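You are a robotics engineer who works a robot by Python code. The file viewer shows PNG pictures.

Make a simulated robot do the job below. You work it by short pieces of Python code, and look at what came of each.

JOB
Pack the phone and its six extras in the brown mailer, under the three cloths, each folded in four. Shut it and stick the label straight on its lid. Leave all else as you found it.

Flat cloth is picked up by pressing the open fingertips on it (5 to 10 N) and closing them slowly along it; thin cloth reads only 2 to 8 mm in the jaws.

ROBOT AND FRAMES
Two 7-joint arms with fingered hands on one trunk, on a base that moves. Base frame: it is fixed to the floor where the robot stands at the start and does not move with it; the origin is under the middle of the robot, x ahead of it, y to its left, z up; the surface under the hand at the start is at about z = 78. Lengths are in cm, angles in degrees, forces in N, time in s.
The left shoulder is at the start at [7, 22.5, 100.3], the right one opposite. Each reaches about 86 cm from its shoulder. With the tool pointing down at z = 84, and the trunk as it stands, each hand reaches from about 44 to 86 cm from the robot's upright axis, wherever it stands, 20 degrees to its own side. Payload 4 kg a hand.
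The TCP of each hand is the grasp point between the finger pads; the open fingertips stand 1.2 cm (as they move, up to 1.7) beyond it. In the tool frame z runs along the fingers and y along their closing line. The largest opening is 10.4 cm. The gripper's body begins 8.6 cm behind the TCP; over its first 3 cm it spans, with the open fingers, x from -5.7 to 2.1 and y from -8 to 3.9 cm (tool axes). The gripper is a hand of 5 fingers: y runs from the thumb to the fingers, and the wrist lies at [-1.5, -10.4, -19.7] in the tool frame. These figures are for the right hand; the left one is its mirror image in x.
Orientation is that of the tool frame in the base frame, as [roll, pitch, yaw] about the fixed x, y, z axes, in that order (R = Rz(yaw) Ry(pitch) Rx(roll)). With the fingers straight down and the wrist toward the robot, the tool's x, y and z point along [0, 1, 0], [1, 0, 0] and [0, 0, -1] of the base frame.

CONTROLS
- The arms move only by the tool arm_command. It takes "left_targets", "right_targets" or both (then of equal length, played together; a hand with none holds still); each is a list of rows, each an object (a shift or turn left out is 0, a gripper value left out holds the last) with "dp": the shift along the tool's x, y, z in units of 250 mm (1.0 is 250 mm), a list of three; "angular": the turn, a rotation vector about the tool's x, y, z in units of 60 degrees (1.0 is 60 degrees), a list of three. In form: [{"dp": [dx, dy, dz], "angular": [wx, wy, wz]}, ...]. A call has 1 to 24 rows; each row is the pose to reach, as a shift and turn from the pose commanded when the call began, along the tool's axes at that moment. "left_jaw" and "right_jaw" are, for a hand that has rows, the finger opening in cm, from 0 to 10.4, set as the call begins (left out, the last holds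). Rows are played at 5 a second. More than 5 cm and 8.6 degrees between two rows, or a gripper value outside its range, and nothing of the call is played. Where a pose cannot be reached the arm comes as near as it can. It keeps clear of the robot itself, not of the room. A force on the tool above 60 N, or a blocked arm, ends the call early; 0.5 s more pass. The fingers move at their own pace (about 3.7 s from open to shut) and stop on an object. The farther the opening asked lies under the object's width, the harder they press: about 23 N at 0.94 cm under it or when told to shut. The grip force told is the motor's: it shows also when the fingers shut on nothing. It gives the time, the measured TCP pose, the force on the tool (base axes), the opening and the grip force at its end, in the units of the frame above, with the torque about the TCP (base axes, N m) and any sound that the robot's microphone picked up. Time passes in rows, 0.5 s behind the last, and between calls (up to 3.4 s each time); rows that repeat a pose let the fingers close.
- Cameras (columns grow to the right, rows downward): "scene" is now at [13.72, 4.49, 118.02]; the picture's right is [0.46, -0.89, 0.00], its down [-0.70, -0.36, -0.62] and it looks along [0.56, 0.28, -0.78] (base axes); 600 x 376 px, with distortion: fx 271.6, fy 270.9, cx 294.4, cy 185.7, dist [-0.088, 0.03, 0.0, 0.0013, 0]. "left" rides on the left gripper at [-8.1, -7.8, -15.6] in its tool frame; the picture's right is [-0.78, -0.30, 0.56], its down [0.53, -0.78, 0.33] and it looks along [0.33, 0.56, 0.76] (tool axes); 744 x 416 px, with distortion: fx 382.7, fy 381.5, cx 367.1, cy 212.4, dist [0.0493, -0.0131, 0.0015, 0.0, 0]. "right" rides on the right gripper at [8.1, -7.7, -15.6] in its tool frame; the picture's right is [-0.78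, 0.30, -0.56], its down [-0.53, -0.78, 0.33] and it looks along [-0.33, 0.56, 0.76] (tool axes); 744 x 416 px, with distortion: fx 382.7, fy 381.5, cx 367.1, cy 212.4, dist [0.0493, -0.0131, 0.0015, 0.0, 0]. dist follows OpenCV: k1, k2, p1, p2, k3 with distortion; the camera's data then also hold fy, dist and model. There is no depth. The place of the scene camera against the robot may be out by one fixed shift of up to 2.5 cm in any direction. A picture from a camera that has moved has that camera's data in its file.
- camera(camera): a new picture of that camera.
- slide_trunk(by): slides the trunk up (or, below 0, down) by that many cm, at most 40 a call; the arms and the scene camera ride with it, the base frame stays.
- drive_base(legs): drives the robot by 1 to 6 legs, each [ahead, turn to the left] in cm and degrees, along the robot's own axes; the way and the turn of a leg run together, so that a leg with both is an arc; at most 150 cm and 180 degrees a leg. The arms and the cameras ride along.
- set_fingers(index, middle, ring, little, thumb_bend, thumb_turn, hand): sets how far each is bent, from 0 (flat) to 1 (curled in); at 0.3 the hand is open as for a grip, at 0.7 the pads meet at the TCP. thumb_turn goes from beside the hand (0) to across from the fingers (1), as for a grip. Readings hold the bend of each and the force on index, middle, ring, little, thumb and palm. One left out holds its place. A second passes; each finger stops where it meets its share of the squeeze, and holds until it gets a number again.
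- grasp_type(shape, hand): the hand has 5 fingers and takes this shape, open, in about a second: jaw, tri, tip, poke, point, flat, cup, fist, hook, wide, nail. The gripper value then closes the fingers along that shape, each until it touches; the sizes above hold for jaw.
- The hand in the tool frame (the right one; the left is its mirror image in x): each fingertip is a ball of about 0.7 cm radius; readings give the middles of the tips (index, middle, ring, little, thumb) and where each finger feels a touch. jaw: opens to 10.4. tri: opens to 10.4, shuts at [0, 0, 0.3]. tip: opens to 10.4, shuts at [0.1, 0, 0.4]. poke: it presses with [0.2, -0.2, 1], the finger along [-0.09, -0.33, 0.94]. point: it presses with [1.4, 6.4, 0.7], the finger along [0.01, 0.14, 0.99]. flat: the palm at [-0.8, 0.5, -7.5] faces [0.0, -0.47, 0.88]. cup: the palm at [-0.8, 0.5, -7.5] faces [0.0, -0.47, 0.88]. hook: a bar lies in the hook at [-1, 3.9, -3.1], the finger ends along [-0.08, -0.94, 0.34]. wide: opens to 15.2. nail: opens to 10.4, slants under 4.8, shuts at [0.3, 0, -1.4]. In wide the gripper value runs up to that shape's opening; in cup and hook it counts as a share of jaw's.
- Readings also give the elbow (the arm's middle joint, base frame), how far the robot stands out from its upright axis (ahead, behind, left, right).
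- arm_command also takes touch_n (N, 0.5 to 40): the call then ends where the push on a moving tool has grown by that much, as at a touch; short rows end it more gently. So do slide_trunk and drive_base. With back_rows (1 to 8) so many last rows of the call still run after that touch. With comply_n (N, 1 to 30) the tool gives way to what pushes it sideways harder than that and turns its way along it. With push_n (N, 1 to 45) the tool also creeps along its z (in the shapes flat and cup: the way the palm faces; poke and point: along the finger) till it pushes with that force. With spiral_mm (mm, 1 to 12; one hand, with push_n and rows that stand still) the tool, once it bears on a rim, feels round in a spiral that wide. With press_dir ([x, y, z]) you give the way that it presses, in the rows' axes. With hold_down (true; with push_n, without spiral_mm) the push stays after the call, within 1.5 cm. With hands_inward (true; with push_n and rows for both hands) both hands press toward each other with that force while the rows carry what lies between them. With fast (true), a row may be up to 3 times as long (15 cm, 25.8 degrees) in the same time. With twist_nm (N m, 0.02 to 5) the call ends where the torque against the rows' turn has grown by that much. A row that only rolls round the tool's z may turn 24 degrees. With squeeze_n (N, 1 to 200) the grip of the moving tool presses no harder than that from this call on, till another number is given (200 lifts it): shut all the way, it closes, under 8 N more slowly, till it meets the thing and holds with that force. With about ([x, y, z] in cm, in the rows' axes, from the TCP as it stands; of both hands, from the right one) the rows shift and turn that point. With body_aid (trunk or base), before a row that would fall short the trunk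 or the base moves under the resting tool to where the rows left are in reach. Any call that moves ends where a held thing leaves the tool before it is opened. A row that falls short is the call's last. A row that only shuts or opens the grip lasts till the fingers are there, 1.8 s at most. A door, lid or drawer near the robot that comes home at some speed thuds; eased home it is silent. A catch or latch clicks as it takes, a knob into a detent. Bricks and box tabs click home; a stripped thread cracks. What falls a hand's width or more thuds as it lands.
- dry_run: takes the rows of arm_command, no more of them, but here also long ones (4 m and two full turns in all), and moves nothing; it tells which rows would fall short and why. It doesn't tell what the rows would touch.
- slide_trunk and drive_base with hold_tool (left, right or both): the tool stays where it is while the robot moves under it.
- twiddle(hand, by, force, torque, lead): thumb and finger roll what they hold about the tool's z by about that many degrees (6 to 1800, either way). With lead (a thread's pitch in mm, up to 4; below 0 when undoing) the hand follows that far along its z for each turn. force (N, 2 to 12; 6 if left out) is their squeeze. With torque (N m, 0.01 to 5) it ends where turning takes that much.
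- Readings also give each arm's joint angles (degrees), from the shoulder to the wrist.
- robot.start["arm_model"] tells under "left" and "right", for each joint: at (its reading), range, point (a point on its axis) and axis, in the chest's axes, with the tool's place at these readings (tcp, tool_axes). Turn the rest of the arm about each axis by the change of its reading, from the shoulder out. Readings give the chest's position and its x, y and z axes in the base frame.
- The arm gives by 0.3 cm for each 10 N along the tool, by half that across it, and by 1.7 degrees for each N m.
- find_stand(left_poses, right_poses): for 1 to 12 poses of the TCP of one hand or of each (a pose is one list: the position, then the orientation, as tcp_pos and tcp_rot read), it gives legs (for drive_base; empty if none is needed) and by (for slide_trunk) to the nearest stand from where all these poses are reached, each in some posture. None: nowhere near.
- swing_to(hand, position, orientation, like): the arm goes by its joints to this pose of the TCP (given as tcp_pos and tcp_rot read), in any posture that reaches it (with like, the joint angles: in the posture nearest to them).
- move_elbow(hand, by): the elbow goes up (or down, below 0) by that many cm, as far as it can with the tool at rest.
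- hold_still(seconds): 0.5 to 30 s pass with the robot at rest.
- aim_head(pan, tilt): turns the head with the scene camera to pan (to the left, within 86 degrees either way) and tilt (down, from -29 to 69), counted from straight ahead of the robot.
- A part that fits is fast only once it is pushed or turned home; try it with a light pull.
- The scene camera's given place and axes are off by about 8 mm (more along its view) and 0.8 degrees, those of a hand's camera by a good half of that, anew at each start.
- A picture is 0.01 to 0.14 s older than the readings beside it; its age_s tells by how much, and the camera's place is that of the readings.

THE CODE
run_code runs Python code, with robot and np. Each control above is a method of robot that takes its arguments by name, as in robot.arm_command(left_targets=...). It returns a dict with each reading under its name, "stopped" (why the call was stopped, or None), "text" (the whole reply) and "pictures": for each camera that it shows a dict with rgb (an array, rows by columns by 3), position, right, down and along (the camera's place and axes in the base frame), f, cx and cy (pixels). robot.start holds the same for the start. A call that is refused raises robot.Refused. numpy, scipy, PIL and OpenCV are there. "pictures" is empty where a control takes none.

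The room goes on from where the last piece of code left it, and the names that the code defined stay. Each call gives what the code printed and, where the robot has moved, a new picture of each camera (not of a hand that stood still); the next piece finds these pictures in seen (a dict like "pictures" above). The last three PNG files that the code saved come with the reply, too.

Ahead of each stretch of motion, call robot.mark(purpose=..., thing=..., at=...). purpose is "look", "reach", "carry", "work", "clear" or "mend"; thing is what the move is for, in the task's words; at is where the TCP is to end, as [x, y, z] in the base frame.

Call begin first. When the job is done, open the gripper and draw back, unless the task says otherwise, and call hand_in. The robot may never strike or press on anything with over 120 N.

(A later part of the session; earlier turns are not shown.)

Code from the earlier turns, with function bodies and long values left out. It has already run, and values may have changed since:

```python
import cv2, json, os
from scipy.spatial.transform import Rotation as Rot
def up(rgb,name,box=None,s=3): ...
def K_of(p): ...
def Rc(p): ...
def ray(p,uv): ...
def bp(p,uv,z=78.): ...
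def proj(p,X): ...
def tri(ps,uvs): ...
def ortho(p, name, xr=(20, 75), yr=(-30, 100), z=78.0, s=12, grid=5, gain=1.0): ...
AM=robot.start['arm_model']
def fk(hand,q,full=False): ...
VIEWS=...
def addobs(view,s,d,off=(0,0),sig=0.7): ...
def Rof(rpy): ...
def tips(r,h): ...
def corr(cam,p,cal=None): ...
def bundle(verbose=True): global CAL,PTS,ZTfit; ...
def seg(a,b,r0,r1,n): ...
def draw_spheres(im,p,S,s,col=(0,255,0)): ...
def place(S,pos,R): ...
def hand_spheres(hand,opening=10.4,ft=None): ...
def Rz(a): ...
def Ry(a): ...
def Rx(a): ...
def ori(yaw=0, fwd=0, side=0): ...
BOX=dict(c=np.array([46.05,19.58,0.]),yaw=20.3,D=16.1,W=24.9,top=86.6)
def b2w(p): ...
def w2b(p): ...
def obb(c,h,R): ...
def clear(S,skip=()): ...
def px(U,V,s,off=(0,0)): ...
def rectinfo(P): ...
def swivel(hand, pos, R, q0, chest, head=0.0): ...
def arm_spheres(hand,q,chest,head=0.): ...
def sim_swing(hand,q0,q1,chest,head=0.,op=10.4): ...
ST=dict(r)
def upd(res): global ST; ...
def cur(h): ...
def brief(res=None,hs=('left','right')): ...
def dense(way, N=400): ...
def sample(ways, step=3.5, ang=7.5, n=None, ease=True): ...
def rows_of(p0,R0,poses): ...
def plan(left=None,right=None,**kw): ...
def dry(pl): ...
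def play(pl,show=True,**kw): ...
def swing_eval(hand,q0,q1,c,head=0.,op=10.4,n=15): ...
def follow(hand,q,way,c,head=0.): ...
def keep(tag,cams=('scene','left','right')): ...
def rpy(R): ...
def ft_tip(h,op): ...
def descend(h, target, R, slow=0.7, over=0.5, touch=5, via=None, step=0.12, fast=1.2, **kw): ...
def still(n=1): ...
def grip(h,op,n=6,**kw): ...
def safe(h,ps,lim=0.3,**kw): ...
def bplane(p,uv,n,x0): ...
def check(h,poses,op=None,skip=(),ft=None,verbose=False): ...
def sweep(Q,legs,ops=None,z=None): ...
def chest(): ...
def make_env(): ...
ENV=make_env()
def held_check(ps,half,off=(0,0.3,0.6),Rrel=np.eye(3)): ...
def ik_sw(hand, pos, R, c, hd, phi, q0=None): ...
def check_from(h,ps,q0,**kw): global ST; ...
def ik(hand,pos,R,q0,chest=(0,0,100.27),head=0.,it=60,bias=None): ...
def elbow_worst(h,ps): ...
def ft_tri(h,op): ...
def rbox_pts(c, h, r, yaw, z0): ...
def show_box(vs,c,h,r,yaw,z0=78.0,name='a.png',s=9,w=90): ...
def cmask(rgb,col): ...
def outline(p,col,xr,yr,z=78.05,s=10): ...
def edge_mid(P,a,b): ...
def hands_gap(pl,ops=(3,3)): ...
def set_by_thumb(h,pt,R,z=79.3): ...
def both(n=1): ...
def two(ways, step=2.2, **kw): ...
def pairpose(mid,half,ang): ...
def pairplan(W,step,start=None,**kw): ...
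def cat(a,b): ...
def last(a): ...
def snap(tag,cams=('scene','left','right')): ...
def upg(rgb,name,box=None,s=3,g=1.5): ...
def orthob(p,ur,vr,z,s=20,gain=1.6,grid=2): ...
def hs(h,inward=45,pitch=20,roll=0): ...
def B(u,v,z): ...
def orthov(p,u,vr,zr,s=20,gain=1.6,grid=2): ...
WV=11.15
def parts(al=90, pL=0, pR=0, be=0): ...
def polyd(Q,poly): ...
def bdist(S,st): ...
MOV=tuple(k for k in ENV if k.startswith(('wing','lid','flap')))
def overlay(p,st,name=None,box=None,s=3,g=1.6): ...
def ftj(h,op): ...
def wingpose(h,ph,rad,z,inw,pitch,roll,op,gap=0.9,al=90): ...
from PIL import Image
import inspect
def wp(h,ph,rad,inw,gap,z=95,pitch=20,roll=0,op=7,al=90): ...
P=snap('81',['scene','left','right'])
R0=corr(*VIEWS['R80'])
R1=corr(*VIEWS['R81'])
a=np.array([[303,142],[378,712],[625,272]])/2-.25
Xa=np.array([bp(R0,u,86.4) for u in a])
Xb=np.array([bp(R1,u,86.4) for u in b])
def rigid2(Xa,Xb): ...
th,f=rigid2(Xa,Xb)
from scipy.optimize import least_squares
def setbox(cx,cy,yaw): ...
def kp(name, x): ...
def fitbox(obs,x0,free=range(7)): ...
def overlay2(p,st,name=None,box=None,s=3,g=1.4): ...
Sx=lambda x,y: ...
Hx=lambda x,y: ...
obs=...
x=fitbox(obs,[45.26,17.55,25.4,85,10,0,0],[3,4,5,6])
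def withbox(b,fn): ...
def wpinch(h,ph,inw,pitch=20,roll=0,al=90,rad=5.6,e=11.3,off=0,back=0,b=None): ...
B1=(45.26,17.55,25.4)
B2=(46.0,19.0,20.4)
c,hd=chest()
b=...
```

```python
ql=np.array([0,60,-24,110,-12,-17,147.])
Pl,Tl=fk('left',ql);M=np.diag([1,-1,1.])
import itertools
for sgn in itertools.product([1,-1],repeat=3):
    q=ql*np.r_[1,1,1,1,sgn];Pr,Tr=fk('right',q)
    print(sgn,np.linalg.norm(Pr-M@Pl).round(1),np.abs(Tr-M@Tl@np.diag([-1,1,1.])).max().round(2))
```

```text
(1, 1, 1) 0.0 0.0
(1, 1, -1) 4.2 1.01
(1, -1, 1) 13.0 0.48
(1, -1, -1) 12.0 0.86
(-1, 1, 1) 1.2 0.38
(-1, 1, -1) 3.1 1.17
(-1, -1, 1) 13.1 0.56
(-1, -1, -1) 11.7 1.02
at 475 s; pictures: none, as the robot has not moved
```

```python
def scan(h,p,R,q0,c=None,hd=None,q3s=(-10,-30,-50,-70,-90,-110)):
    if c is None: c,hd=chest()
    out=[];Rb=Rz(hd);pp=Rb.T@(p-np.array(c));Rt=Rb.T@R;q=np.array(q0,float)
    for q3 in q3s:
        def res(y):
            qq=np.r_[y[:2],q3,y[2:]];P_,T_=fk(h,qq);return np.r_[pp-P_,20*Rot.from_matrix(Rt@T_.T).as_rotvec()]
        s=least_squares(res,np.delete(q,2));q=np.r_[s.x[:2],q3,s.x[2:]];qq=q.copy()
        if qq[5]<0: qq[4]+=180;qq[5]*=-1;qq[6]+=180
        qq[4:]=(qq[4:]+180)%360-180
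        out.append(qq.round().astype(int).tolist()+([] if s.cost<.01 else ['x']))
    return out
for pitch,roll in ((20,0),(25,10)):
  for ph,inw,al,t in ((0,70,88,0),(0,58,88,0),(30,48,88,.3),(60,33,88,.65),(93,18,88,1),(93,18,50,1)):
    b=np.array(B1)*(1-t)+np.array(B2)*t;p,R=wpinch('right',ph,inw,pitch,roll,al,b=b)
    print(pitch,roll,ph,inw,al,[q[2:3]+q[4:] for q in scan('right',p,R,ql)])
```

```text
20 0 0 70 88 [[-10, -112, 50, -162], [-30, -97, 36, -157], [-50, -80, 24, -158], [-70, -53, 14, -171], [-90, 7, 9, 141], [-110, 60, 15, 101]]
20 0 0 58 88 [[-10, -130, 41, -146], [-30, -126, 28, -128], [-50, -132, 17, -105], [-70, -163, 10, -60], [-90, 148, 12, 3], [-110, 129, 19, 35]]
20 0 30 48 88 [[-10, -154, 38, -127], [-30, -165, 30, -93], [-50, 180, 28, -59], [-70, 167, 30, -30], [-90, 158, 34, -7], [-110, 153, 39, 12]]
20 0 60 33 88 [[-10, 169, 34, -108], [-30, 156, 42, -69], [-50, 154, 51, -43], [-70, 156, 58, -24], [-90, 159, 64, -8], [-110, 164, 68, 7]]
20 0 93 18 88 [[-10, 118, 26, -77], [-30, 123, 49, -55], [-50, 134, 68, -38], [-70, 146, 81, -23], [-90, 159, 89, -7], [-110, 174, 93, 10]]
20 0 93 18 50 [[-10, 107, 17, -63], [-30, 113, 42, -45], [-50, 123, 63, -31], [-70, 135, 78, -19], [-90, 147, 89, -5], [-110, 162, 96, 10]]
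25 10 0 70 88 [[-10, -109, 50, -176], [-30, -93, 36, -172], [-50, -74, 24, -175], [-70, -43, 15, 168], [-90, 12, 12, 126], [-110, 57, 18, 94]]
25 10 0 58 88 [[-10, -126, 41, -160], [-30, -121, 27, -144], [-50, -125, 15, -122], [-70, -163, 7, -71], [-90, 136, 10, 4], [-110, 122, 19, 31]]
25 10 30 48 88 [[-10, -150, 37, -140], [-30, -162, 28, -106], [-50, 179, 26, -69], [-70, 164, 28, -38], [-90, 154, 32, -15], [-110, 150, 38, 4]]
25 10 60 33 88 [[-10, 172, 33, -121], [-30, 157, 40, -80], [-50, 153, 49, -53], [-70, 154, 56, -34], [-90, 157, 62, -18], [-110, 162, 67, -3]]
25 10 93 18 88 [[-10, 120, 25, -90], [-30, 123, 48, -66], [-50, 133, 66, -49], [-70, 144, 79, -33], [-90, 157, 88, -18], [-110, 172, 92, -1]]
25 10 93 18 50 [[-10, 108, 15, -75], [-30, 112, 41, -55], [-50, 122, 61, -42], [-70, 133, 77, -29], [-90, 145, 88, -16], [-110, 160, 96, -1]]
at 475 s; pictures: none, as the robot has not moved
```

```python
RAD,E2,PIT=5.2,11.8,25
def wq(h,ph,inw,al=88,b=None,**k): return wpinch(h,ph,inw,k.pop('pitch',PIT),k.pop('roll',0),al,k.pop('rad',RAD),k.pop('e',E2),b=b,**k)
preR=wq('right',0,60,back=9)
c,hd=chest()
qs=scan('right',*preR,ql,q3s=(-30,-40,-50,-60));print(qs)
q1=np.array(qs[1],float);q1[4]-=180;q1[5]*=-1;q1[6]+=180;q1[4:]=(q1[4:]+180)%360-180;print(q1)
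q0=np.array(ST['right_joint angles'])
def jpath(h,q0,q1,op,st,n=12):
    c,hd=chest()
    for t in np.linspace(0,1,n+1):
        q=q0*(1-t)+q1*t;P_,T_=fk(h,q);p=Rz(hd)@P_+c;R=Rz(hd)@T_;S=np.r_[place(hand_spheres(h,op),p,R),arm_spheres(h,q,c,hd)]
        print(round(t,2),w2b(p).round(1),clear(S,MOV),min(bdist(S,st).values()))
jpath('right',q0,q1,6,(85,8,0,0))
```

```text
[[31, 32, -30, 91, -118, 36, -126], [36, 38, -40, 91, -117, 29, -120], [42, 42, -50, 91, -117, 23, -113], [48, 45, -60, 91, -118, 18, -106]]
[ 36.  38. -40.  91.  63. -29.  60.]
0.0 [ -2.6 -11.3  93.4] (4.37, 'sideR', 55) (3.53, 43)
0.08 [ -2.2 -11.7  94. ] (4.88, 'sideR', 55) (2.85, 43)
0.17 [ -1.7 -12.2  94.5] (5.47, 'sideR', 55) (2.24, 43)
0.25 [ -1.3 -12.8  95.1] (6.14, 'sideR', 55) (1.76, 43)
0.33 [ -0.7 -13.5  95.7] (6.9, 'sideR', 55) (1.49, 44)
0.42 [ -0.2 -14.3  96.4] (7.73, 'sideR', 55) (1.26, 44)
0.5 [  0.4 -15.2  97.1] (7.28, 'wall', 43) (1.17, 36)
0.58 [  0.9 -16.3  97.8] (6.34, 'wall', 43) (1.01, 38)
0.67 [  1.5 -17.5  98.5] (5.47, 'wall', 43) (0.81, 30)
0.75 [  2.1 -18.9  99.2] (4.68, 'wall', 43) (0.76, 23)
0.83 [  2.6 -20.4  99.9] (3.96, 'wall', 43) (2.0, 23)
0.92 [  3.1 -22.  100.7] (3.32, 'wall', 35) (4.0, 23)
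1.0 [  3.5 -23.9 101.4] (2.53, 'wall', 27) (6.23, 23)
at 475 s; pictures: none, as the robot has not moved
```

```python
preR=(B(0.0,-22.5,100.0),hs('right',52,PIT,0))
qs=scan('right',*preR,ql,q3s=(-30,-40,-50,-60));print(qs)
q1=np.array(qs[1],float);q1[4]-=180;q1[5]*=-1;q1[6]+=180;q1[4:]=(q1[4:]+180)%360-180;print(q1)
jpath('right',q0,q1,6,(85,8,0,0),8)
gR=wq('right',0,62,86)
ps=sample({'right':[preR,wq('right',0,60,86,back=3.5),gR]},step=1.5)['right']
for p,R in ps:
    S=place(hand_spheres('right',6),p,R);print(w2b(p).round(1),clear(S,MOV),min(bdist(S,(86,8,0,0)).values()))
gL=wq('left',5,62,87)
print(w2b(cur('left')[0]).round(1),w2b(gL[0]).round(1))
# fold + tip
def foldway(h):
    w=[]
    for ph,inw,t in ((3,62,0),(20,56,.2),(40,46,.42),(60,35,.64),(80,25,.86),(96,19,1)):
        w.append(wq(h,ph,inw,87,b=np.array(B1)*(1-t)+np.array(B2)*t))
    return w
fw=sample({h:foldway(h) for h in ('left','right')},step=1,ang=4)
hands_gap(fw,(.3,.3))
setbox(*B2)
for al in (87,70,60,52,47,43):
    S=place(hand_spheres('left',.3),*wq('left',93,19,al));print(al,clear(S,MOV),bdist(S,(al,93,93,0)))
setbox(*B1)
```

```text
[[22, 34, -30, 103, -142, 33, -102], [28, 41, -40, 103, -147, 29, -89], [34, 45, -50, 103, -154, 25, -75], [41, 49, -60, 103, -163, 23, -62]]
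[ 28.  41. -40. 103.  33. -29.  91.]
0.0 [ -2.6 -11.3  93.4] (4.37, 'sideR', 55) (3.53, 43)
0.12 [ -2.8 -11.7  93.5] (4.43, 'sideR', 55) (3.33, 43)
0.25 [ -2.7 -12.3  93.7] (4.81, 'sideR', 55) (3.24, 43)
0.38 [ -2.5 -13.2  94.2] (5.49, 'sideR', 55) (3.31, 43)
0.5 [ -2.  -14.4  94.9] (6.5, 'sideR', 55) (3.56, 35)
0.62 [ -1.4 -15.9  95.9] (7.87, 'sideR', 55) (3.73, 28)
0.75 [ -0.8 -17.8  97.1] (8.22, 'wall', 43) (3.29, 23)
0.88 [ -0.3 -20.1  98.5] (7.56, 'wall', 35) (3.59, 23)
1.0 [ -0.  -22.7 100.1] (6.69, 'wall', 27) (6.08, 23)
[  0.6 -22.3 100. ] (6.25, 'wall', 27) (5.47, 23)
[  1.9 -21.8 100. ] (5.3, 'wall', 27) (4.42, 23)
[  3.  -21.3  99.9] (4.43, 'wall', 27) (3.48, 23)
[  4.2 -20.6  99.8] (3.71, 'wall', 27) (2.7, 23)
[  5.1 -19.7  99.7] (3.2, 'wall', 27) (2.16, 23)
[  5.9 -18.6  99.5] (2.97, 'wall', 35) (1.83, 31)
[  6.6 -17.6  99. ] (2.87, 'wall', 35) (1.84, 39)
[  7.1 -16.6  98.3] (2.85, 'wall', 35) (1.85, 39)
[  7.3 -16.2  98.1] (2.87, 'wall', 35) (1.84, 47)
[ 4.6 14.1 96.2] [ 7.  16.4 98.1]
hands gap (5.72, 13, 0, 0)
87 (7.42, 'sideL', 47) {'lid': (3.44, 23), 'wL': (-0.31, 23), 'wR': (19.1, 51), 'flap': (4.92, 23)}
70 (5.22, 'sideL', 47) {'lid': (3.39, 23), 'wL': (-0.31, 23), 'wR': (19.15, 51), 'flap': (5.07, 23)}
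60 (3.54, 'sideL', 47) {'lid': (3.4, 23), 'wL': (-0.31, 23), 'wR': (19.2, 51), 'flap': (5.06, 22)}
52 (2.04, 'sideL', 47) {'lid': (3.43, 23), 'wL': (-0.31, 23), 'wR': (19.25, 51), 'flap': (5.04, 21)}
47 (1.06, 'sideL', 47) {'lid': (3.46, 23), 'wL': (-0.31, 23), 'wR': (19.27, 51), 'flap': (4.99, 21)}
43 (0.29, 'sideL', 47) {'lid': (3.48, 23), 'wL': (-0.31, 23), 'wR': (19.29, 51), 'flap': (4.95, 21)}
at 475 s; pictures: none, as the robot has not moved
```

```python
def rpy(R): return Rot.from_matrix(R).as_euler('xyz',degrees=True).tolist()
assert np.abs(Rof(rpy(preR[1]))-preR[1]).max()<1e-6
robot.mark(purpose='reach',thing="the mailer's right wing",at=gR[0].round(1).tolist())
r=upd(robot.swing_to(hand='right',position=preR[0].tolist(),orientation=rpy(preR[1]),like=q1.tolist()));brief(r)
P=snap('82',['scene','right'])
overlay2(P['scene'],(85.5,8,0,0),'a.png',(190,90,400,260),4)
overlay2(P['right'],(85.5,8,0,0),'c.png',None,2,1.3);
```

```text
t 478.7 stopped: None | base [-7.48, 1.1, 7.0] chest [-7.39, 0.72, 126.23]
  left [43.38, 32.17, 96.17] [179.1, 70.0, 157.4] F [1.3, 0.8, -0.5] open 6.94 grip 0.0 jaw ff [0.7, 0.1, 0.3, 0.0, 0.0, 0.0] q [-4.4, 39.0, -24.3, 119.8, -31.4, -50.8, 146.0] el [-5.7, 43.8, 100.0]
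  right [54.9, -2.78, 100.0] [-179.8, -65.0, 77.1] F [-3.8, 0.7, -1.5] open 6.07 grip 0.1 jaw ff [0.0, 0.0, 0.1, 0.1, 0.0, 0.0] q [26.6, 39.6, -37.9, 103.0, 33.6, -29.7, 88.7] el [17.7, -39.2, 103.5]
  >> ['left_touch: [[-0.76, 4.01, -2.69], -, -, -, -]']
at 479 s; pictures: scene, right, a.png, c.png
```

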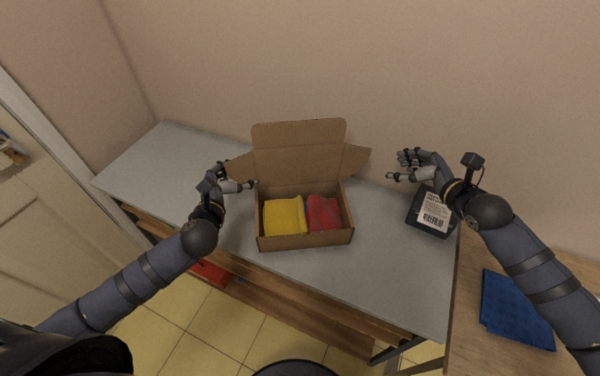

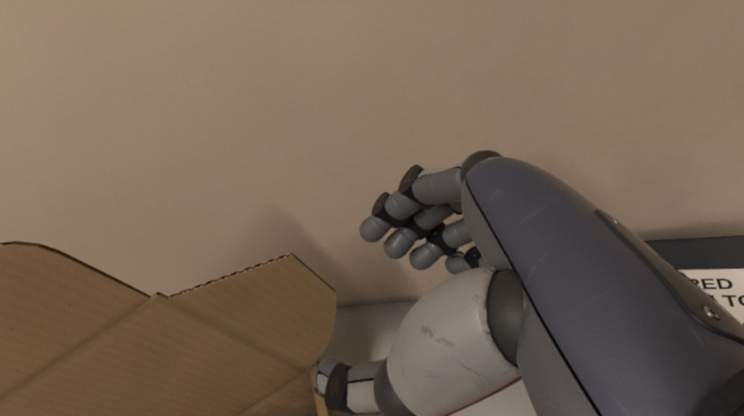

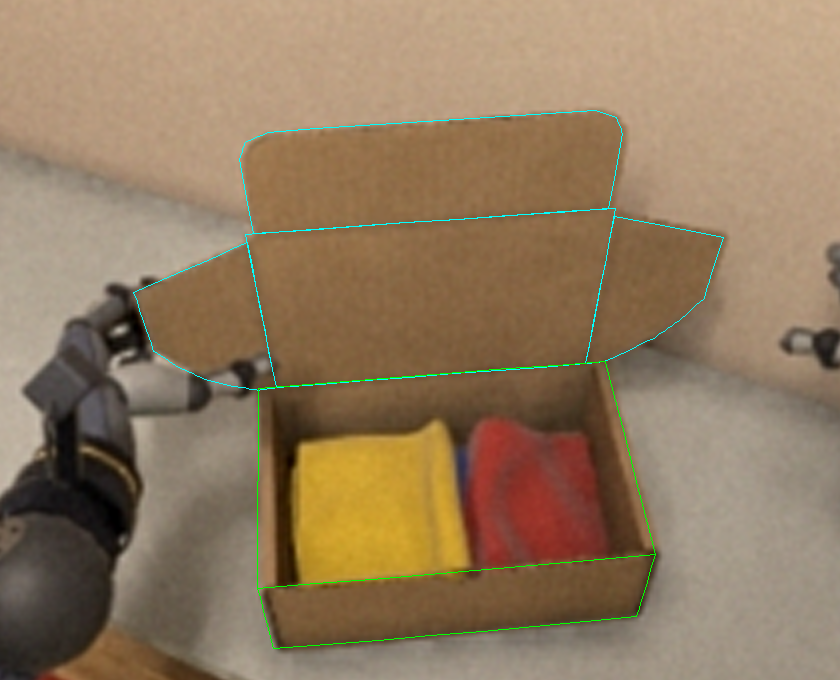

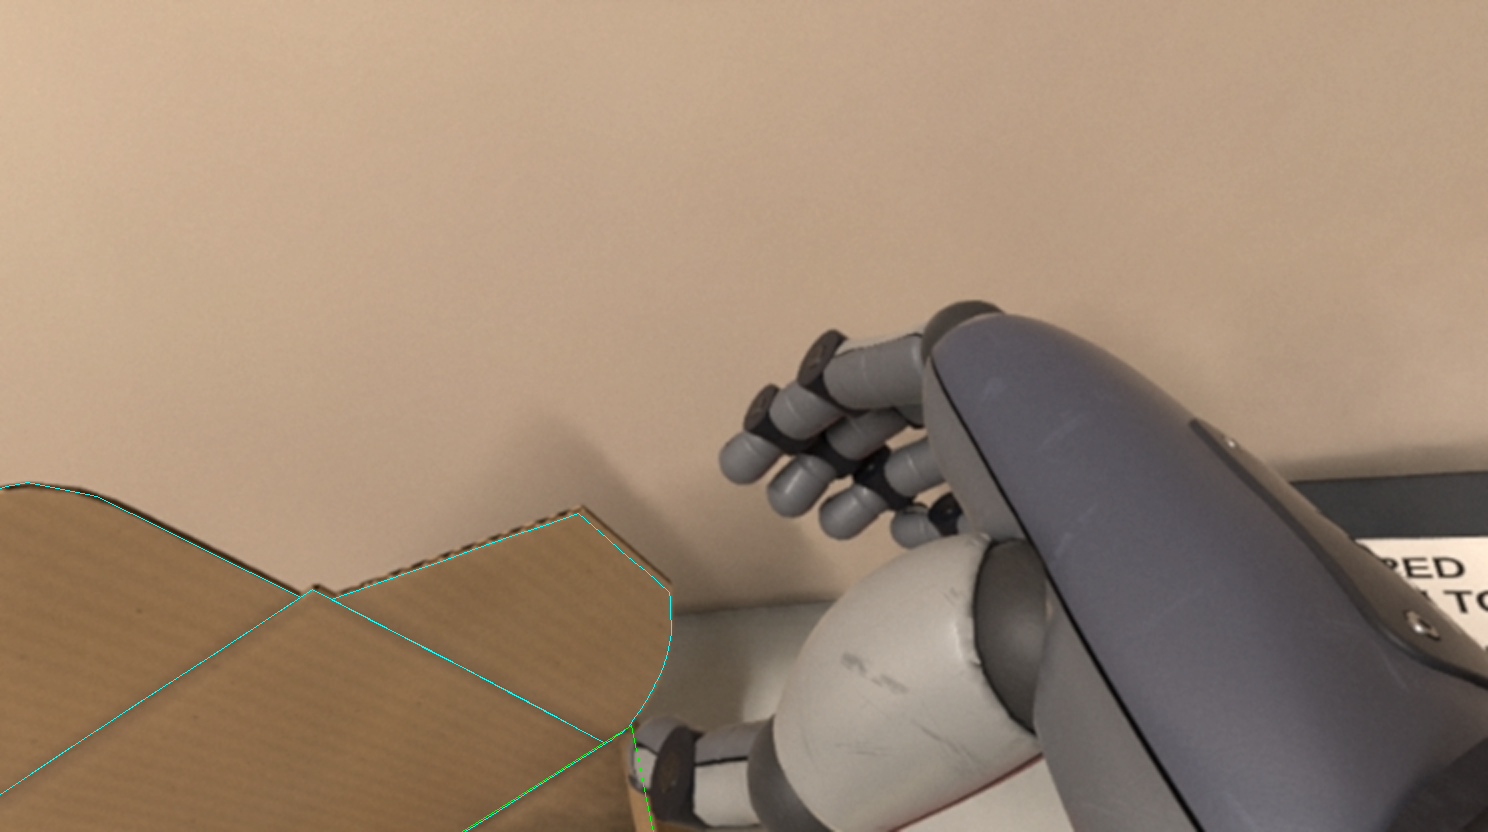

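```python
gL=wq('left',4,62,87);gR=wq('right',0,62,87.5)
pl=plan(left=[gL],right=[wq('right',0,58,87,back=3.8),gR],step=1.6,ang=4)
print(len(pl['left']))
for i,((p,R),(p2,R2)) in enumerate(zip(pl['left'],pl['right'])):
    t=(i+1)*.2;S=place(hand_spheres('left',max(4,7-2.8*t)),p,R);S2=place(hand_spheres('right',max(4,6-2.8*t)),p2,R2)
    print(i,bdist(S,(86,8,0,0))['wL'],bdist(S2,(87,8,0,0))['wR'],clear(S2,MOV))
d=dry(pl);assert 'every row is in reach' in d['text']
robot.mark(purpose='reach',thing="both wings of the mailer's lid",at=gR[0].round(1).tolist())
play(pl,left_jaw=4,right_jaw=4)
P=snap('83',['scene','left','right'])
overlay2(P['scene'],(90,0,0,0),'a.png',(190,90,400,260),4)
overlay2(P['left'],(90,0,0,0),'b.png',None,2,1.2)
overlay2(P['right'],(90,0,0,0),'c.png',None,2,1.3);
```

```text
8
0 (-0.66, 38) (5.49, 23) (6.33, 'wall', 27)
1 (-0.37, 47) (4.19, 23) (5.39, 'wall', 27)
2 (-0.34, 47) (2.92, 23) (4.57, 'wall', 27)
3 (-0.07, 47) (1.77, 23) (3.9, 'wall', 27)
4 (0.26, 47) (1.04, 31) (3.45, 'wall', 27)
5 (0.77, 47) (0.86, 31) (3.17, 'wall', 35)
6 (1.16, 55) (1.01, 39) (3.01, 'wall', 35)
7 (1.03, 55) (1.07, 47) (3.0, 'wall', 35)
dry: every row is in reach
left fingertips at the last pose, as now bent (base frame): [[47.5, 38.5, 98.5], [47.0, 38.9, 96.9], [46.2, 39.6, 95.6], [44.9, 40.9, 94.8], [42.3, 31.9, 98.0]]
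right fingertips at the last pose, as now bent (base frame): [[62.8, 6.5, 98.5], [62.8, 5.9, 96.9], [62.8, 4.9, 95.5], [62.9, 3.1, 94.8], [55.3, 6.6, 98.0]]
t 480.7 stopped: None | base [-7.49, 1.1, 7.0] chest [-7.41, 0.7, 126.3]
  left [44.62, 35.51, 98.07] [180.0, 65.1, 143.5] F [0.0, -3.5, -0.7] open 3.98 grip 0.2 jaw ff [0.0, 0.1, 0.0, 0.1, 0.1, 0.0] q [0.9, 57.9, -24.3, 116.8, -8.7, -34.9, 140.9] el [-4.4, 51.5, 108.1]
  right [59.07, 6.14, 98.02] [-180.0, -64.7, 87.4] F [-4.4, 0.8, -0.8] open 4.03 grip 0.0 jaw ff [0.0, 0.1, 0.1, 0.0, 0.1, 0.0] q [44.7, 30.2, -56.2, 81.7, 54.1, -20.2, 71.4] el [25.3, -33.3, 106.2]
  >> ["left joints allow a turn about the tool's z of: [340.0, -130.0]", "right joints allow a turn about the tool's z of: [130.0, -10.0]"]
at 481 s; pictures: scene, right, left, a.png, b.png, c.png
```

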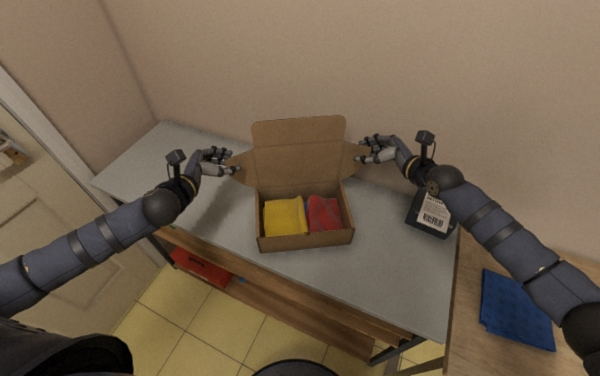

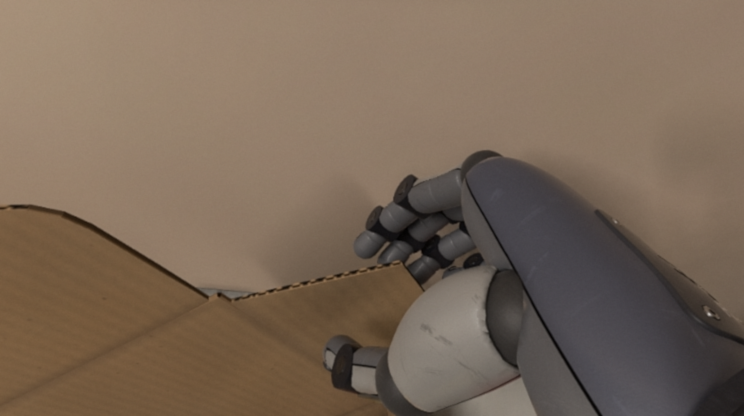

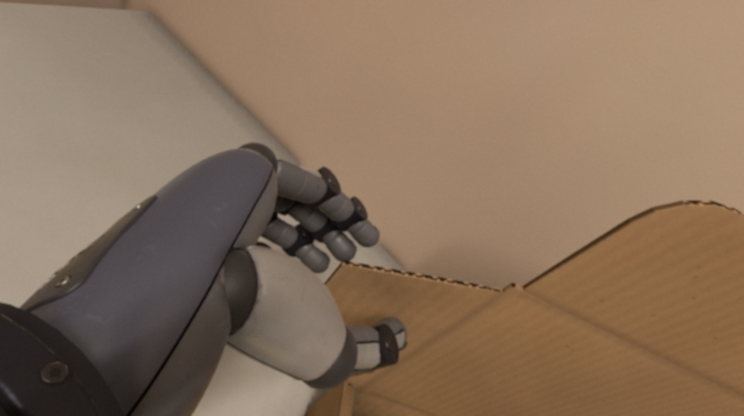

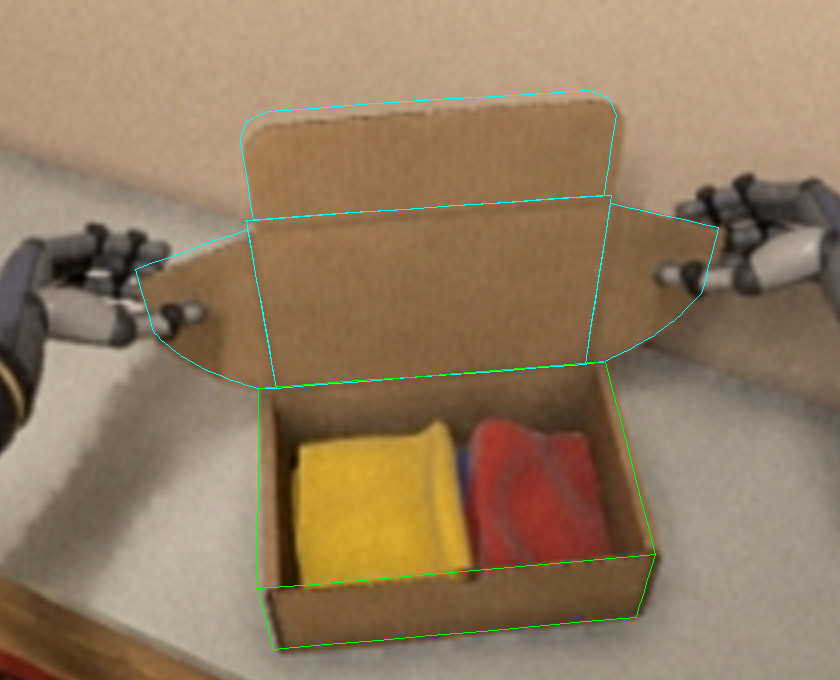

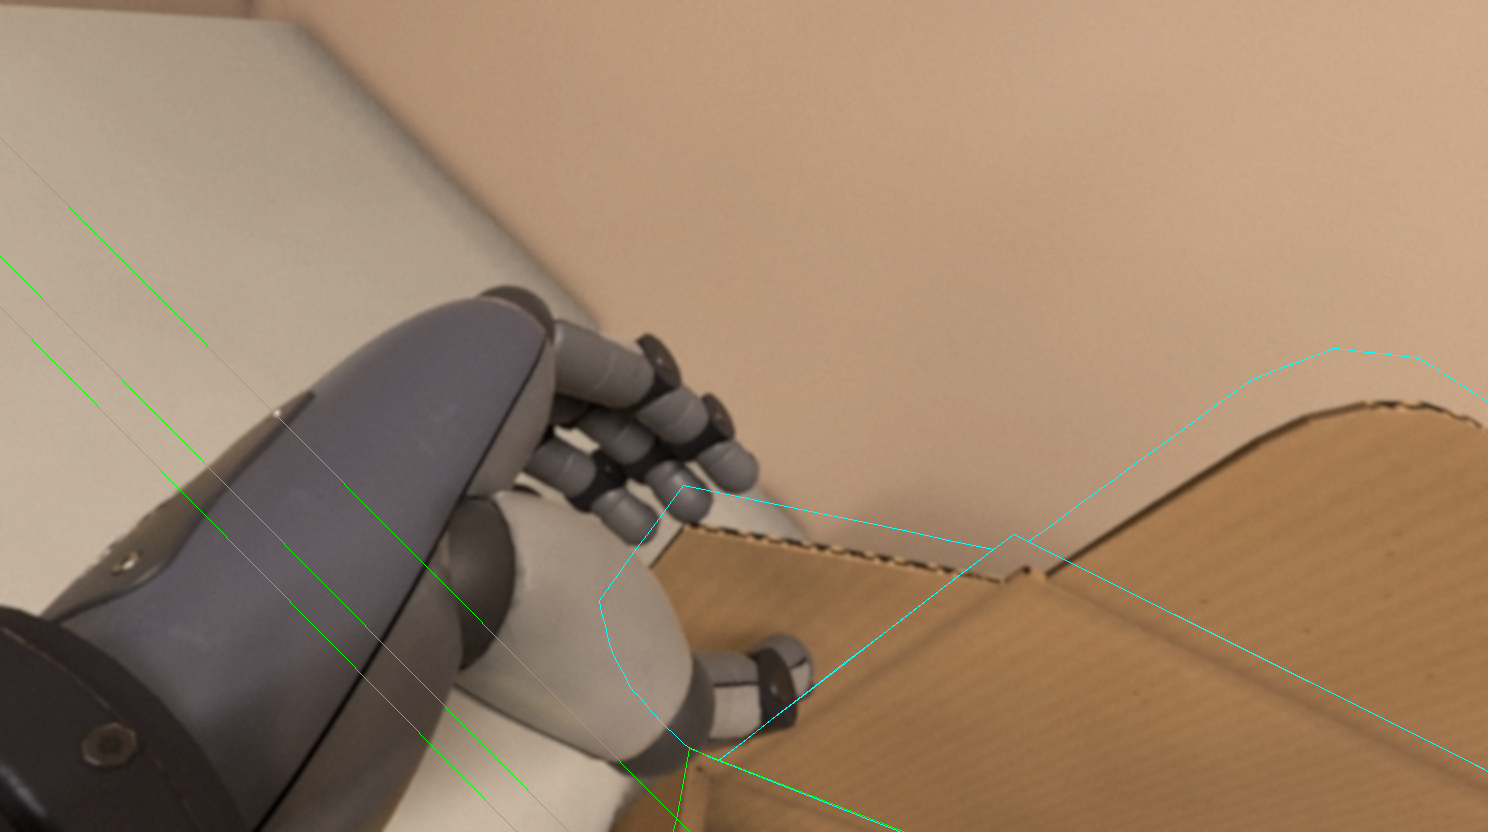

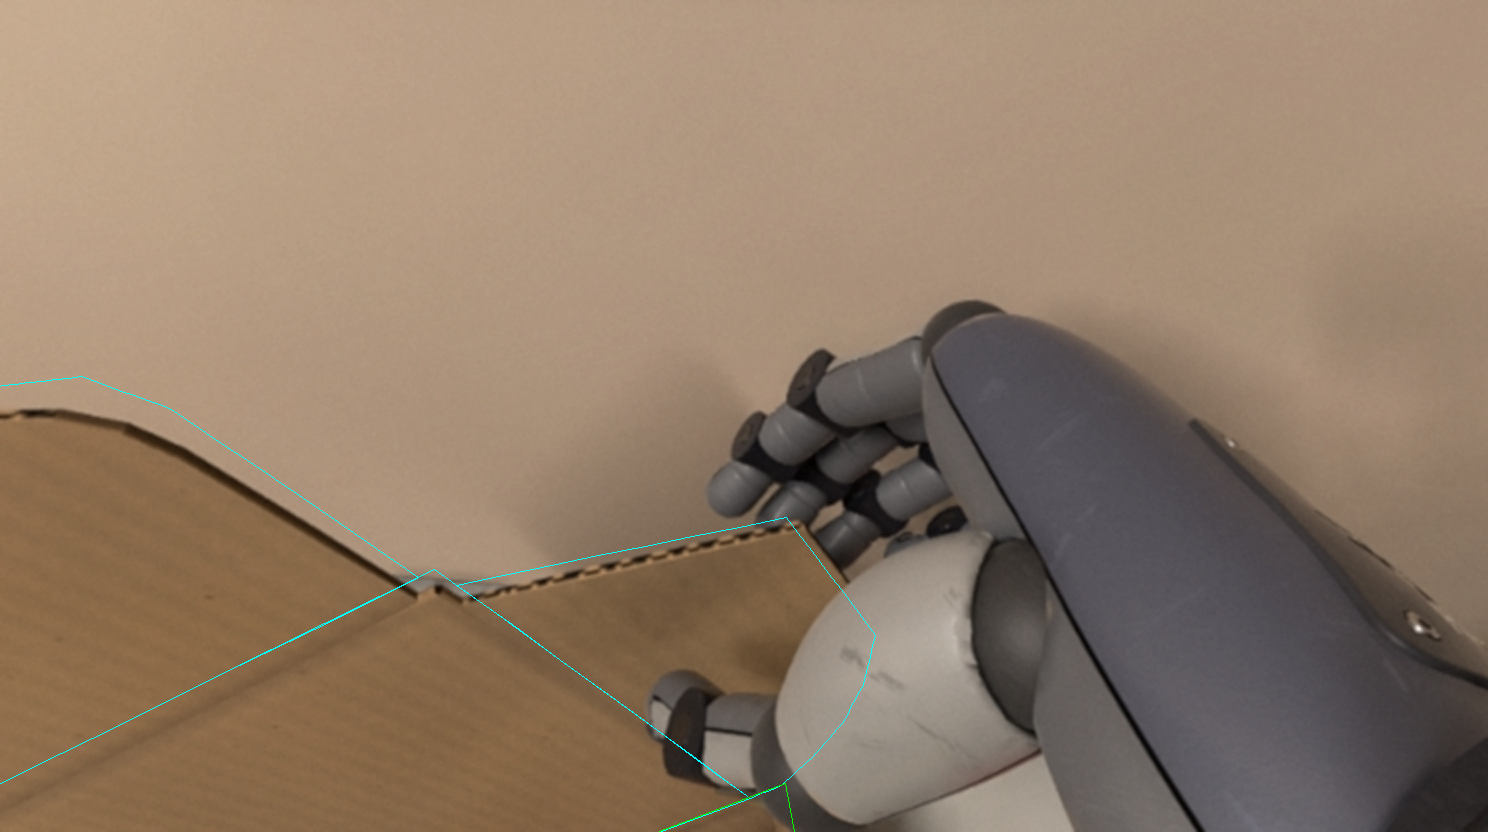

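```python
obs=[(P['left'],('lid',11.15,15.9),Hx(1028,569)),(P['left'],('wL',7.4,12.6),Hx(686,523)),(P['right'],('lid',-11.15,15.9),Hx(435,587)),(P['right'],('wR',7.4,12.6),Hx(803,521)),
(P['scene'],(-8.1,12.5,78),Sx(277,650)),(P['scene'],(-8.1,-12.5,78),Sx(641,617)),(P['scene'],(-8.1,-12.5,86.4),Sx(659,555)),(P['scene'],(-8.1,12.5,86.4),Sx(262,590)),(P['left'],(8.1,12.5,86.4),Hx(692,760))]
x=fitbox(obs,[45.26,17.55,25.4,88,0,0,0],[0,1,2,3,4,5])
B1=tuple(x[:3]);setbox(*B1)
for h in ('left','right'): print(h,w2b(cur(h)[0]).round(2),w2b(wq(h,x[4] if h=='left' else x[5],62,x[3])[0]).round(2))
def foldway(h):
    w=[]
    for ph,inw,t in ((20,56,.2),(40,46,.42),(60,35,.64),(80,25,.86),(96,19,1)):
        w.append(wq(h,ph,inw,88,b=np.array(B1)*(1-t)+np.array(B2)*t))
    return w
fw=plan(left=foldway('left'),right=foldway('right'),step=.8,ang=3.2);print(len(fw['left']))
d=dry(fw)
```

```text
fit [45.23 17.13 26.01 87.96  1.83 -1.24  0.  ] res [[-0.1, -0.4], [-0.4, -0.1], [2.5, 0.6], [-2.0, 0.5], [0.8, 0.7], [0.4, 0.0], [0.8, -0.1], [0.6, 0.6], [1.2, -0.1]]
left [ 7.51 16.78 98.07] [ 7.51 16.45 98.09]
right [  7.62 -15.95  98.02] [  7.79 -16.25  98.1 ]
17
dry: every row is in reach
left fingertips at the last pose, as now bent (base frame): [[45.2, 32.6, 98.3], [44.4, 32.6, 96.8], [43.4, 32.7, 95.4], [41.6, 32.8, 94.6], [44.9, 27.1, 97.8]]
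right fingertips at the last pose, as now bent (base frame): [[54.2, 8.3, 98.4], [53.7, 7.9, 96.8], [53.0, 7.2, 95.4], [51.7, 5.9, 94.7], [50.4, 12.3, 97.9]]
at 481 s; pictures: scene
```

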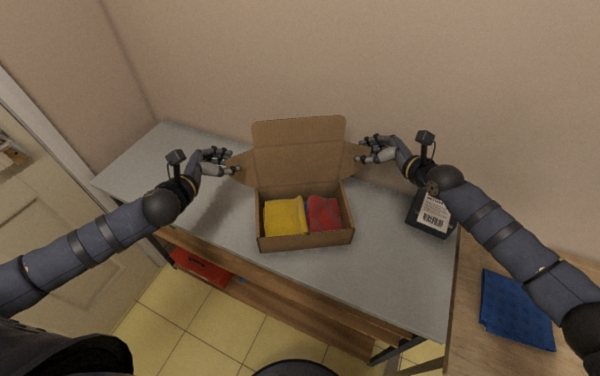

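```python
gL=wq('left',2,62,88);gR=wq('right',0,62,88)
robot.mark(purpose='work',thing="fold both wings of the lid in",at=fw['right'][-1][0].round(1).tolist())
pl=plan(left=[gL],right=[gR],n=2,ease=False)
pl={h:ps+[ps[-1]]*6 for h,ps in pl.items()}
play(pl,left_jaw=0,right_jaw=0,squeeze_n=8)
for h in ('left','right'): print(ST[h+'_fingertips'])
```

```text
t 482.8 stopped: None | base [-7.48, 1.1, 7.0] chest [-7.4, 0.7, 126.3]
  left [44.79, 35.22, 98.07] [179.8, 65.0, 143.8] F [0.2, -1.4, -0.7] open 0.29 grip 7.5 jaw ff [1.7, 1.7, 1.5, 1.4, 5.7, 0.0] q [1.4, 57.1, -24.7, 117.0, -8.9, -36.1, 140.3] el [-4.2, 51.21, 107.7]
  right [59.29, 5.89, 98.11] [-179.8, -65.1, 87.7] F [-5.8, 2.2, 0.9] open 0.29 grip 7.4 jaw ff [0.9, 2.1, 0.7, 1.7, 2.9, 0.0] q [46.1, 30.9, -58.0, 80.9, 58.2, -18.8, 69.1] el [25.7, -33.6, 106.8]
  >> ['left_mean force: [0.0, -0.98, -0.71]', 'left_touch: [[-0.47, -0.19, 0.11], [1.18, 0.12, 0.2], [2.79, 0.51, -0.1], [4.1, 0.54, -0.51], [-0.03, -0.54, 0.49]]', 'right_mean force: [-5.5, 1.3, 0.45]', 'right_touch: [[0.49, -0.11, 0.11], [-1.25, 0.17, 0.28], [-2.88, 0.69, -0.1], [-3.99, 0.72, -0.55], [0.07, -0.57, 0.5]]', "left joints allow a turn about the tool's z of: [330.0, -130.0]", "right joints allow a turn about the tool's z of: [120.0, -10.0]"]
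[[-0.58, 0.28, 0.3], [1.07, 0.62, 0.39], [2.75, 0.96, 0.07], [4.32, 0.28, -1.21], [-0.04, -1.13, 0.25]]
[[0.61, 0.38, 0.31], [-1.09, 0.8, 0.37], [-2.81, 1.39, 0.01], [-4.21, 0.5, -1.17], [0.0, -1.11, 0.33]]
at 483 s; pictures: scene, right, left
```

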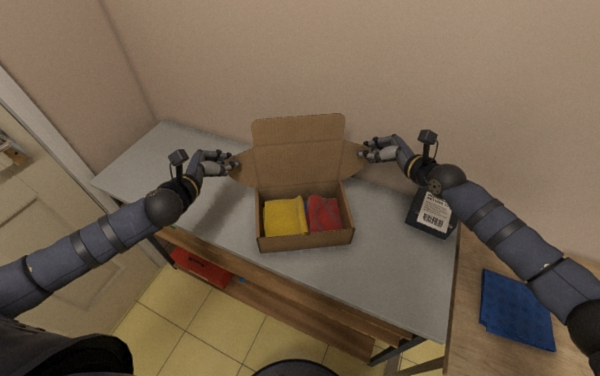

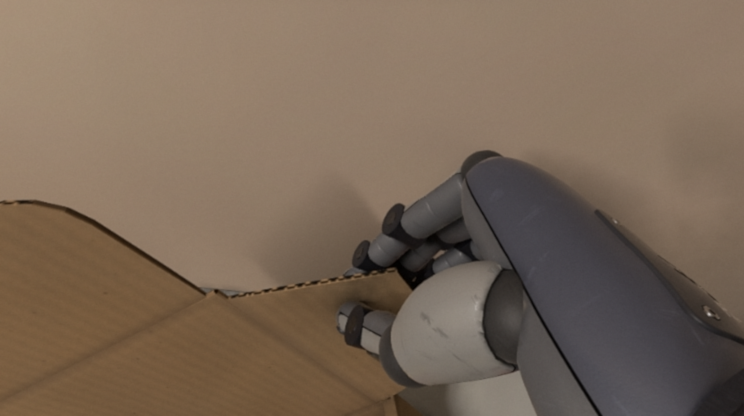

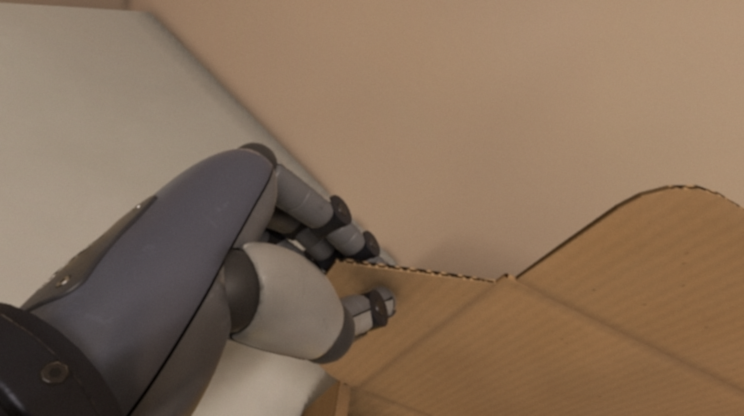

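```python
PP=np.array([0,-.35,.3])
def wq2(h,ph,inw,al=88,b=None,**k):
    p,R=wq(h,ph,inw,al,b,**k);return p-R@PP,R
G={}
for h,sg in (('left',1),('right',-1)):
    p,R=cur(h);q=w2b(p+R@PP);G[h]=(abs(q[1]-.1)-WV,q[2]-86.3);print(h,q.round(2),np.round(G[h],2))
def foldway(h,steps):
    return [wq2(h,ph,inw,88,b=np.array(B1)*(1-t)+np.array(B2)*t,rad=G[h][0],e=G[h][1]) for ph,inw,t in steps]
st1=((12,59,.08),(25,54,.22),(38,47,.37),(50,41,.5));st2=((62,34,.64),(80,25,.86),(96,19,1))
fw=plan(left=foldway('left',st1),right=foldway('right',st1),step=.7,ang=3.2);print(len(fw['left']))
play(fw)
P=snap('84',['scene','left','right'])
setbox(*(np.array(B1)*.5+np.array(B2)*.5))
overlay2(P['scene'],(88,50,50,0),'a.png',(190,90,400,260),4)
overlay2(P['left'],(88,50,50,0),'b.png',None,2,1.2)
overlay2(P['right'],(88,50,50,0),'c.png',None,2,1.3);
```

```text
left [ 7.36 16.05 97.94] [ 4.8  11.64]
right [  7.53 -15.86  97.98] [ 4.81 11.68]
9
t 485.1 stopped: None | base [-7.49, 1.1, 7.0] chest [-7.43, 0.68, 126.29]
  left [43.24, 33.47, 98.01] [-180.0, 64.3, 162.5] F [-4.5, 7.3, 0.2] open 0.17 grip 7.7 jaw ff [4.2, 3.2, 0.6, 4.9, 4.2, 0.1] q [1.2, 42.5, -27.0, 124.0, -23.0, -63.9, 141.1] el [-3.5, 45.6, 101.4]
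  right [55.22, 5.71, 98.08] [179.8, -65.1, 64.1] F [0.2, -6.4, -0.9] open 0.29 grip 7.6 jaw ff [6.0, 4.7, 0.9, 4.5, 2.5, 0.0] q [18.3, 11.8, -30.0, 101.0, -2.6, -43.1, 97.1] el [14.7, -25.1, 96.0]
  >> ['left_touch: [[-0.65, -0.1, 0.28], [1.17, 0.11, 0.36], [2.83, 0.4, -0.12], [4.17, 0.38, -0.58], [-0.12, -0.37, 0.39]]', 'right_touch: [[0.54, 0.28, 0.32], [-1.15, 0.38, 0.4], [-2.8, 0.52, -0.11], [-4.12, 0.38, -0.84], [0.01, -0.09, 0.21]]', "left joints allow a turn about the tool's z of: [190.0, -110.0]", "right joints allow a turn about the tool's z of: [80.0, -330.0]"]
at 485 s; pictures: scene, right, left, a.png, b.png, c.png
```

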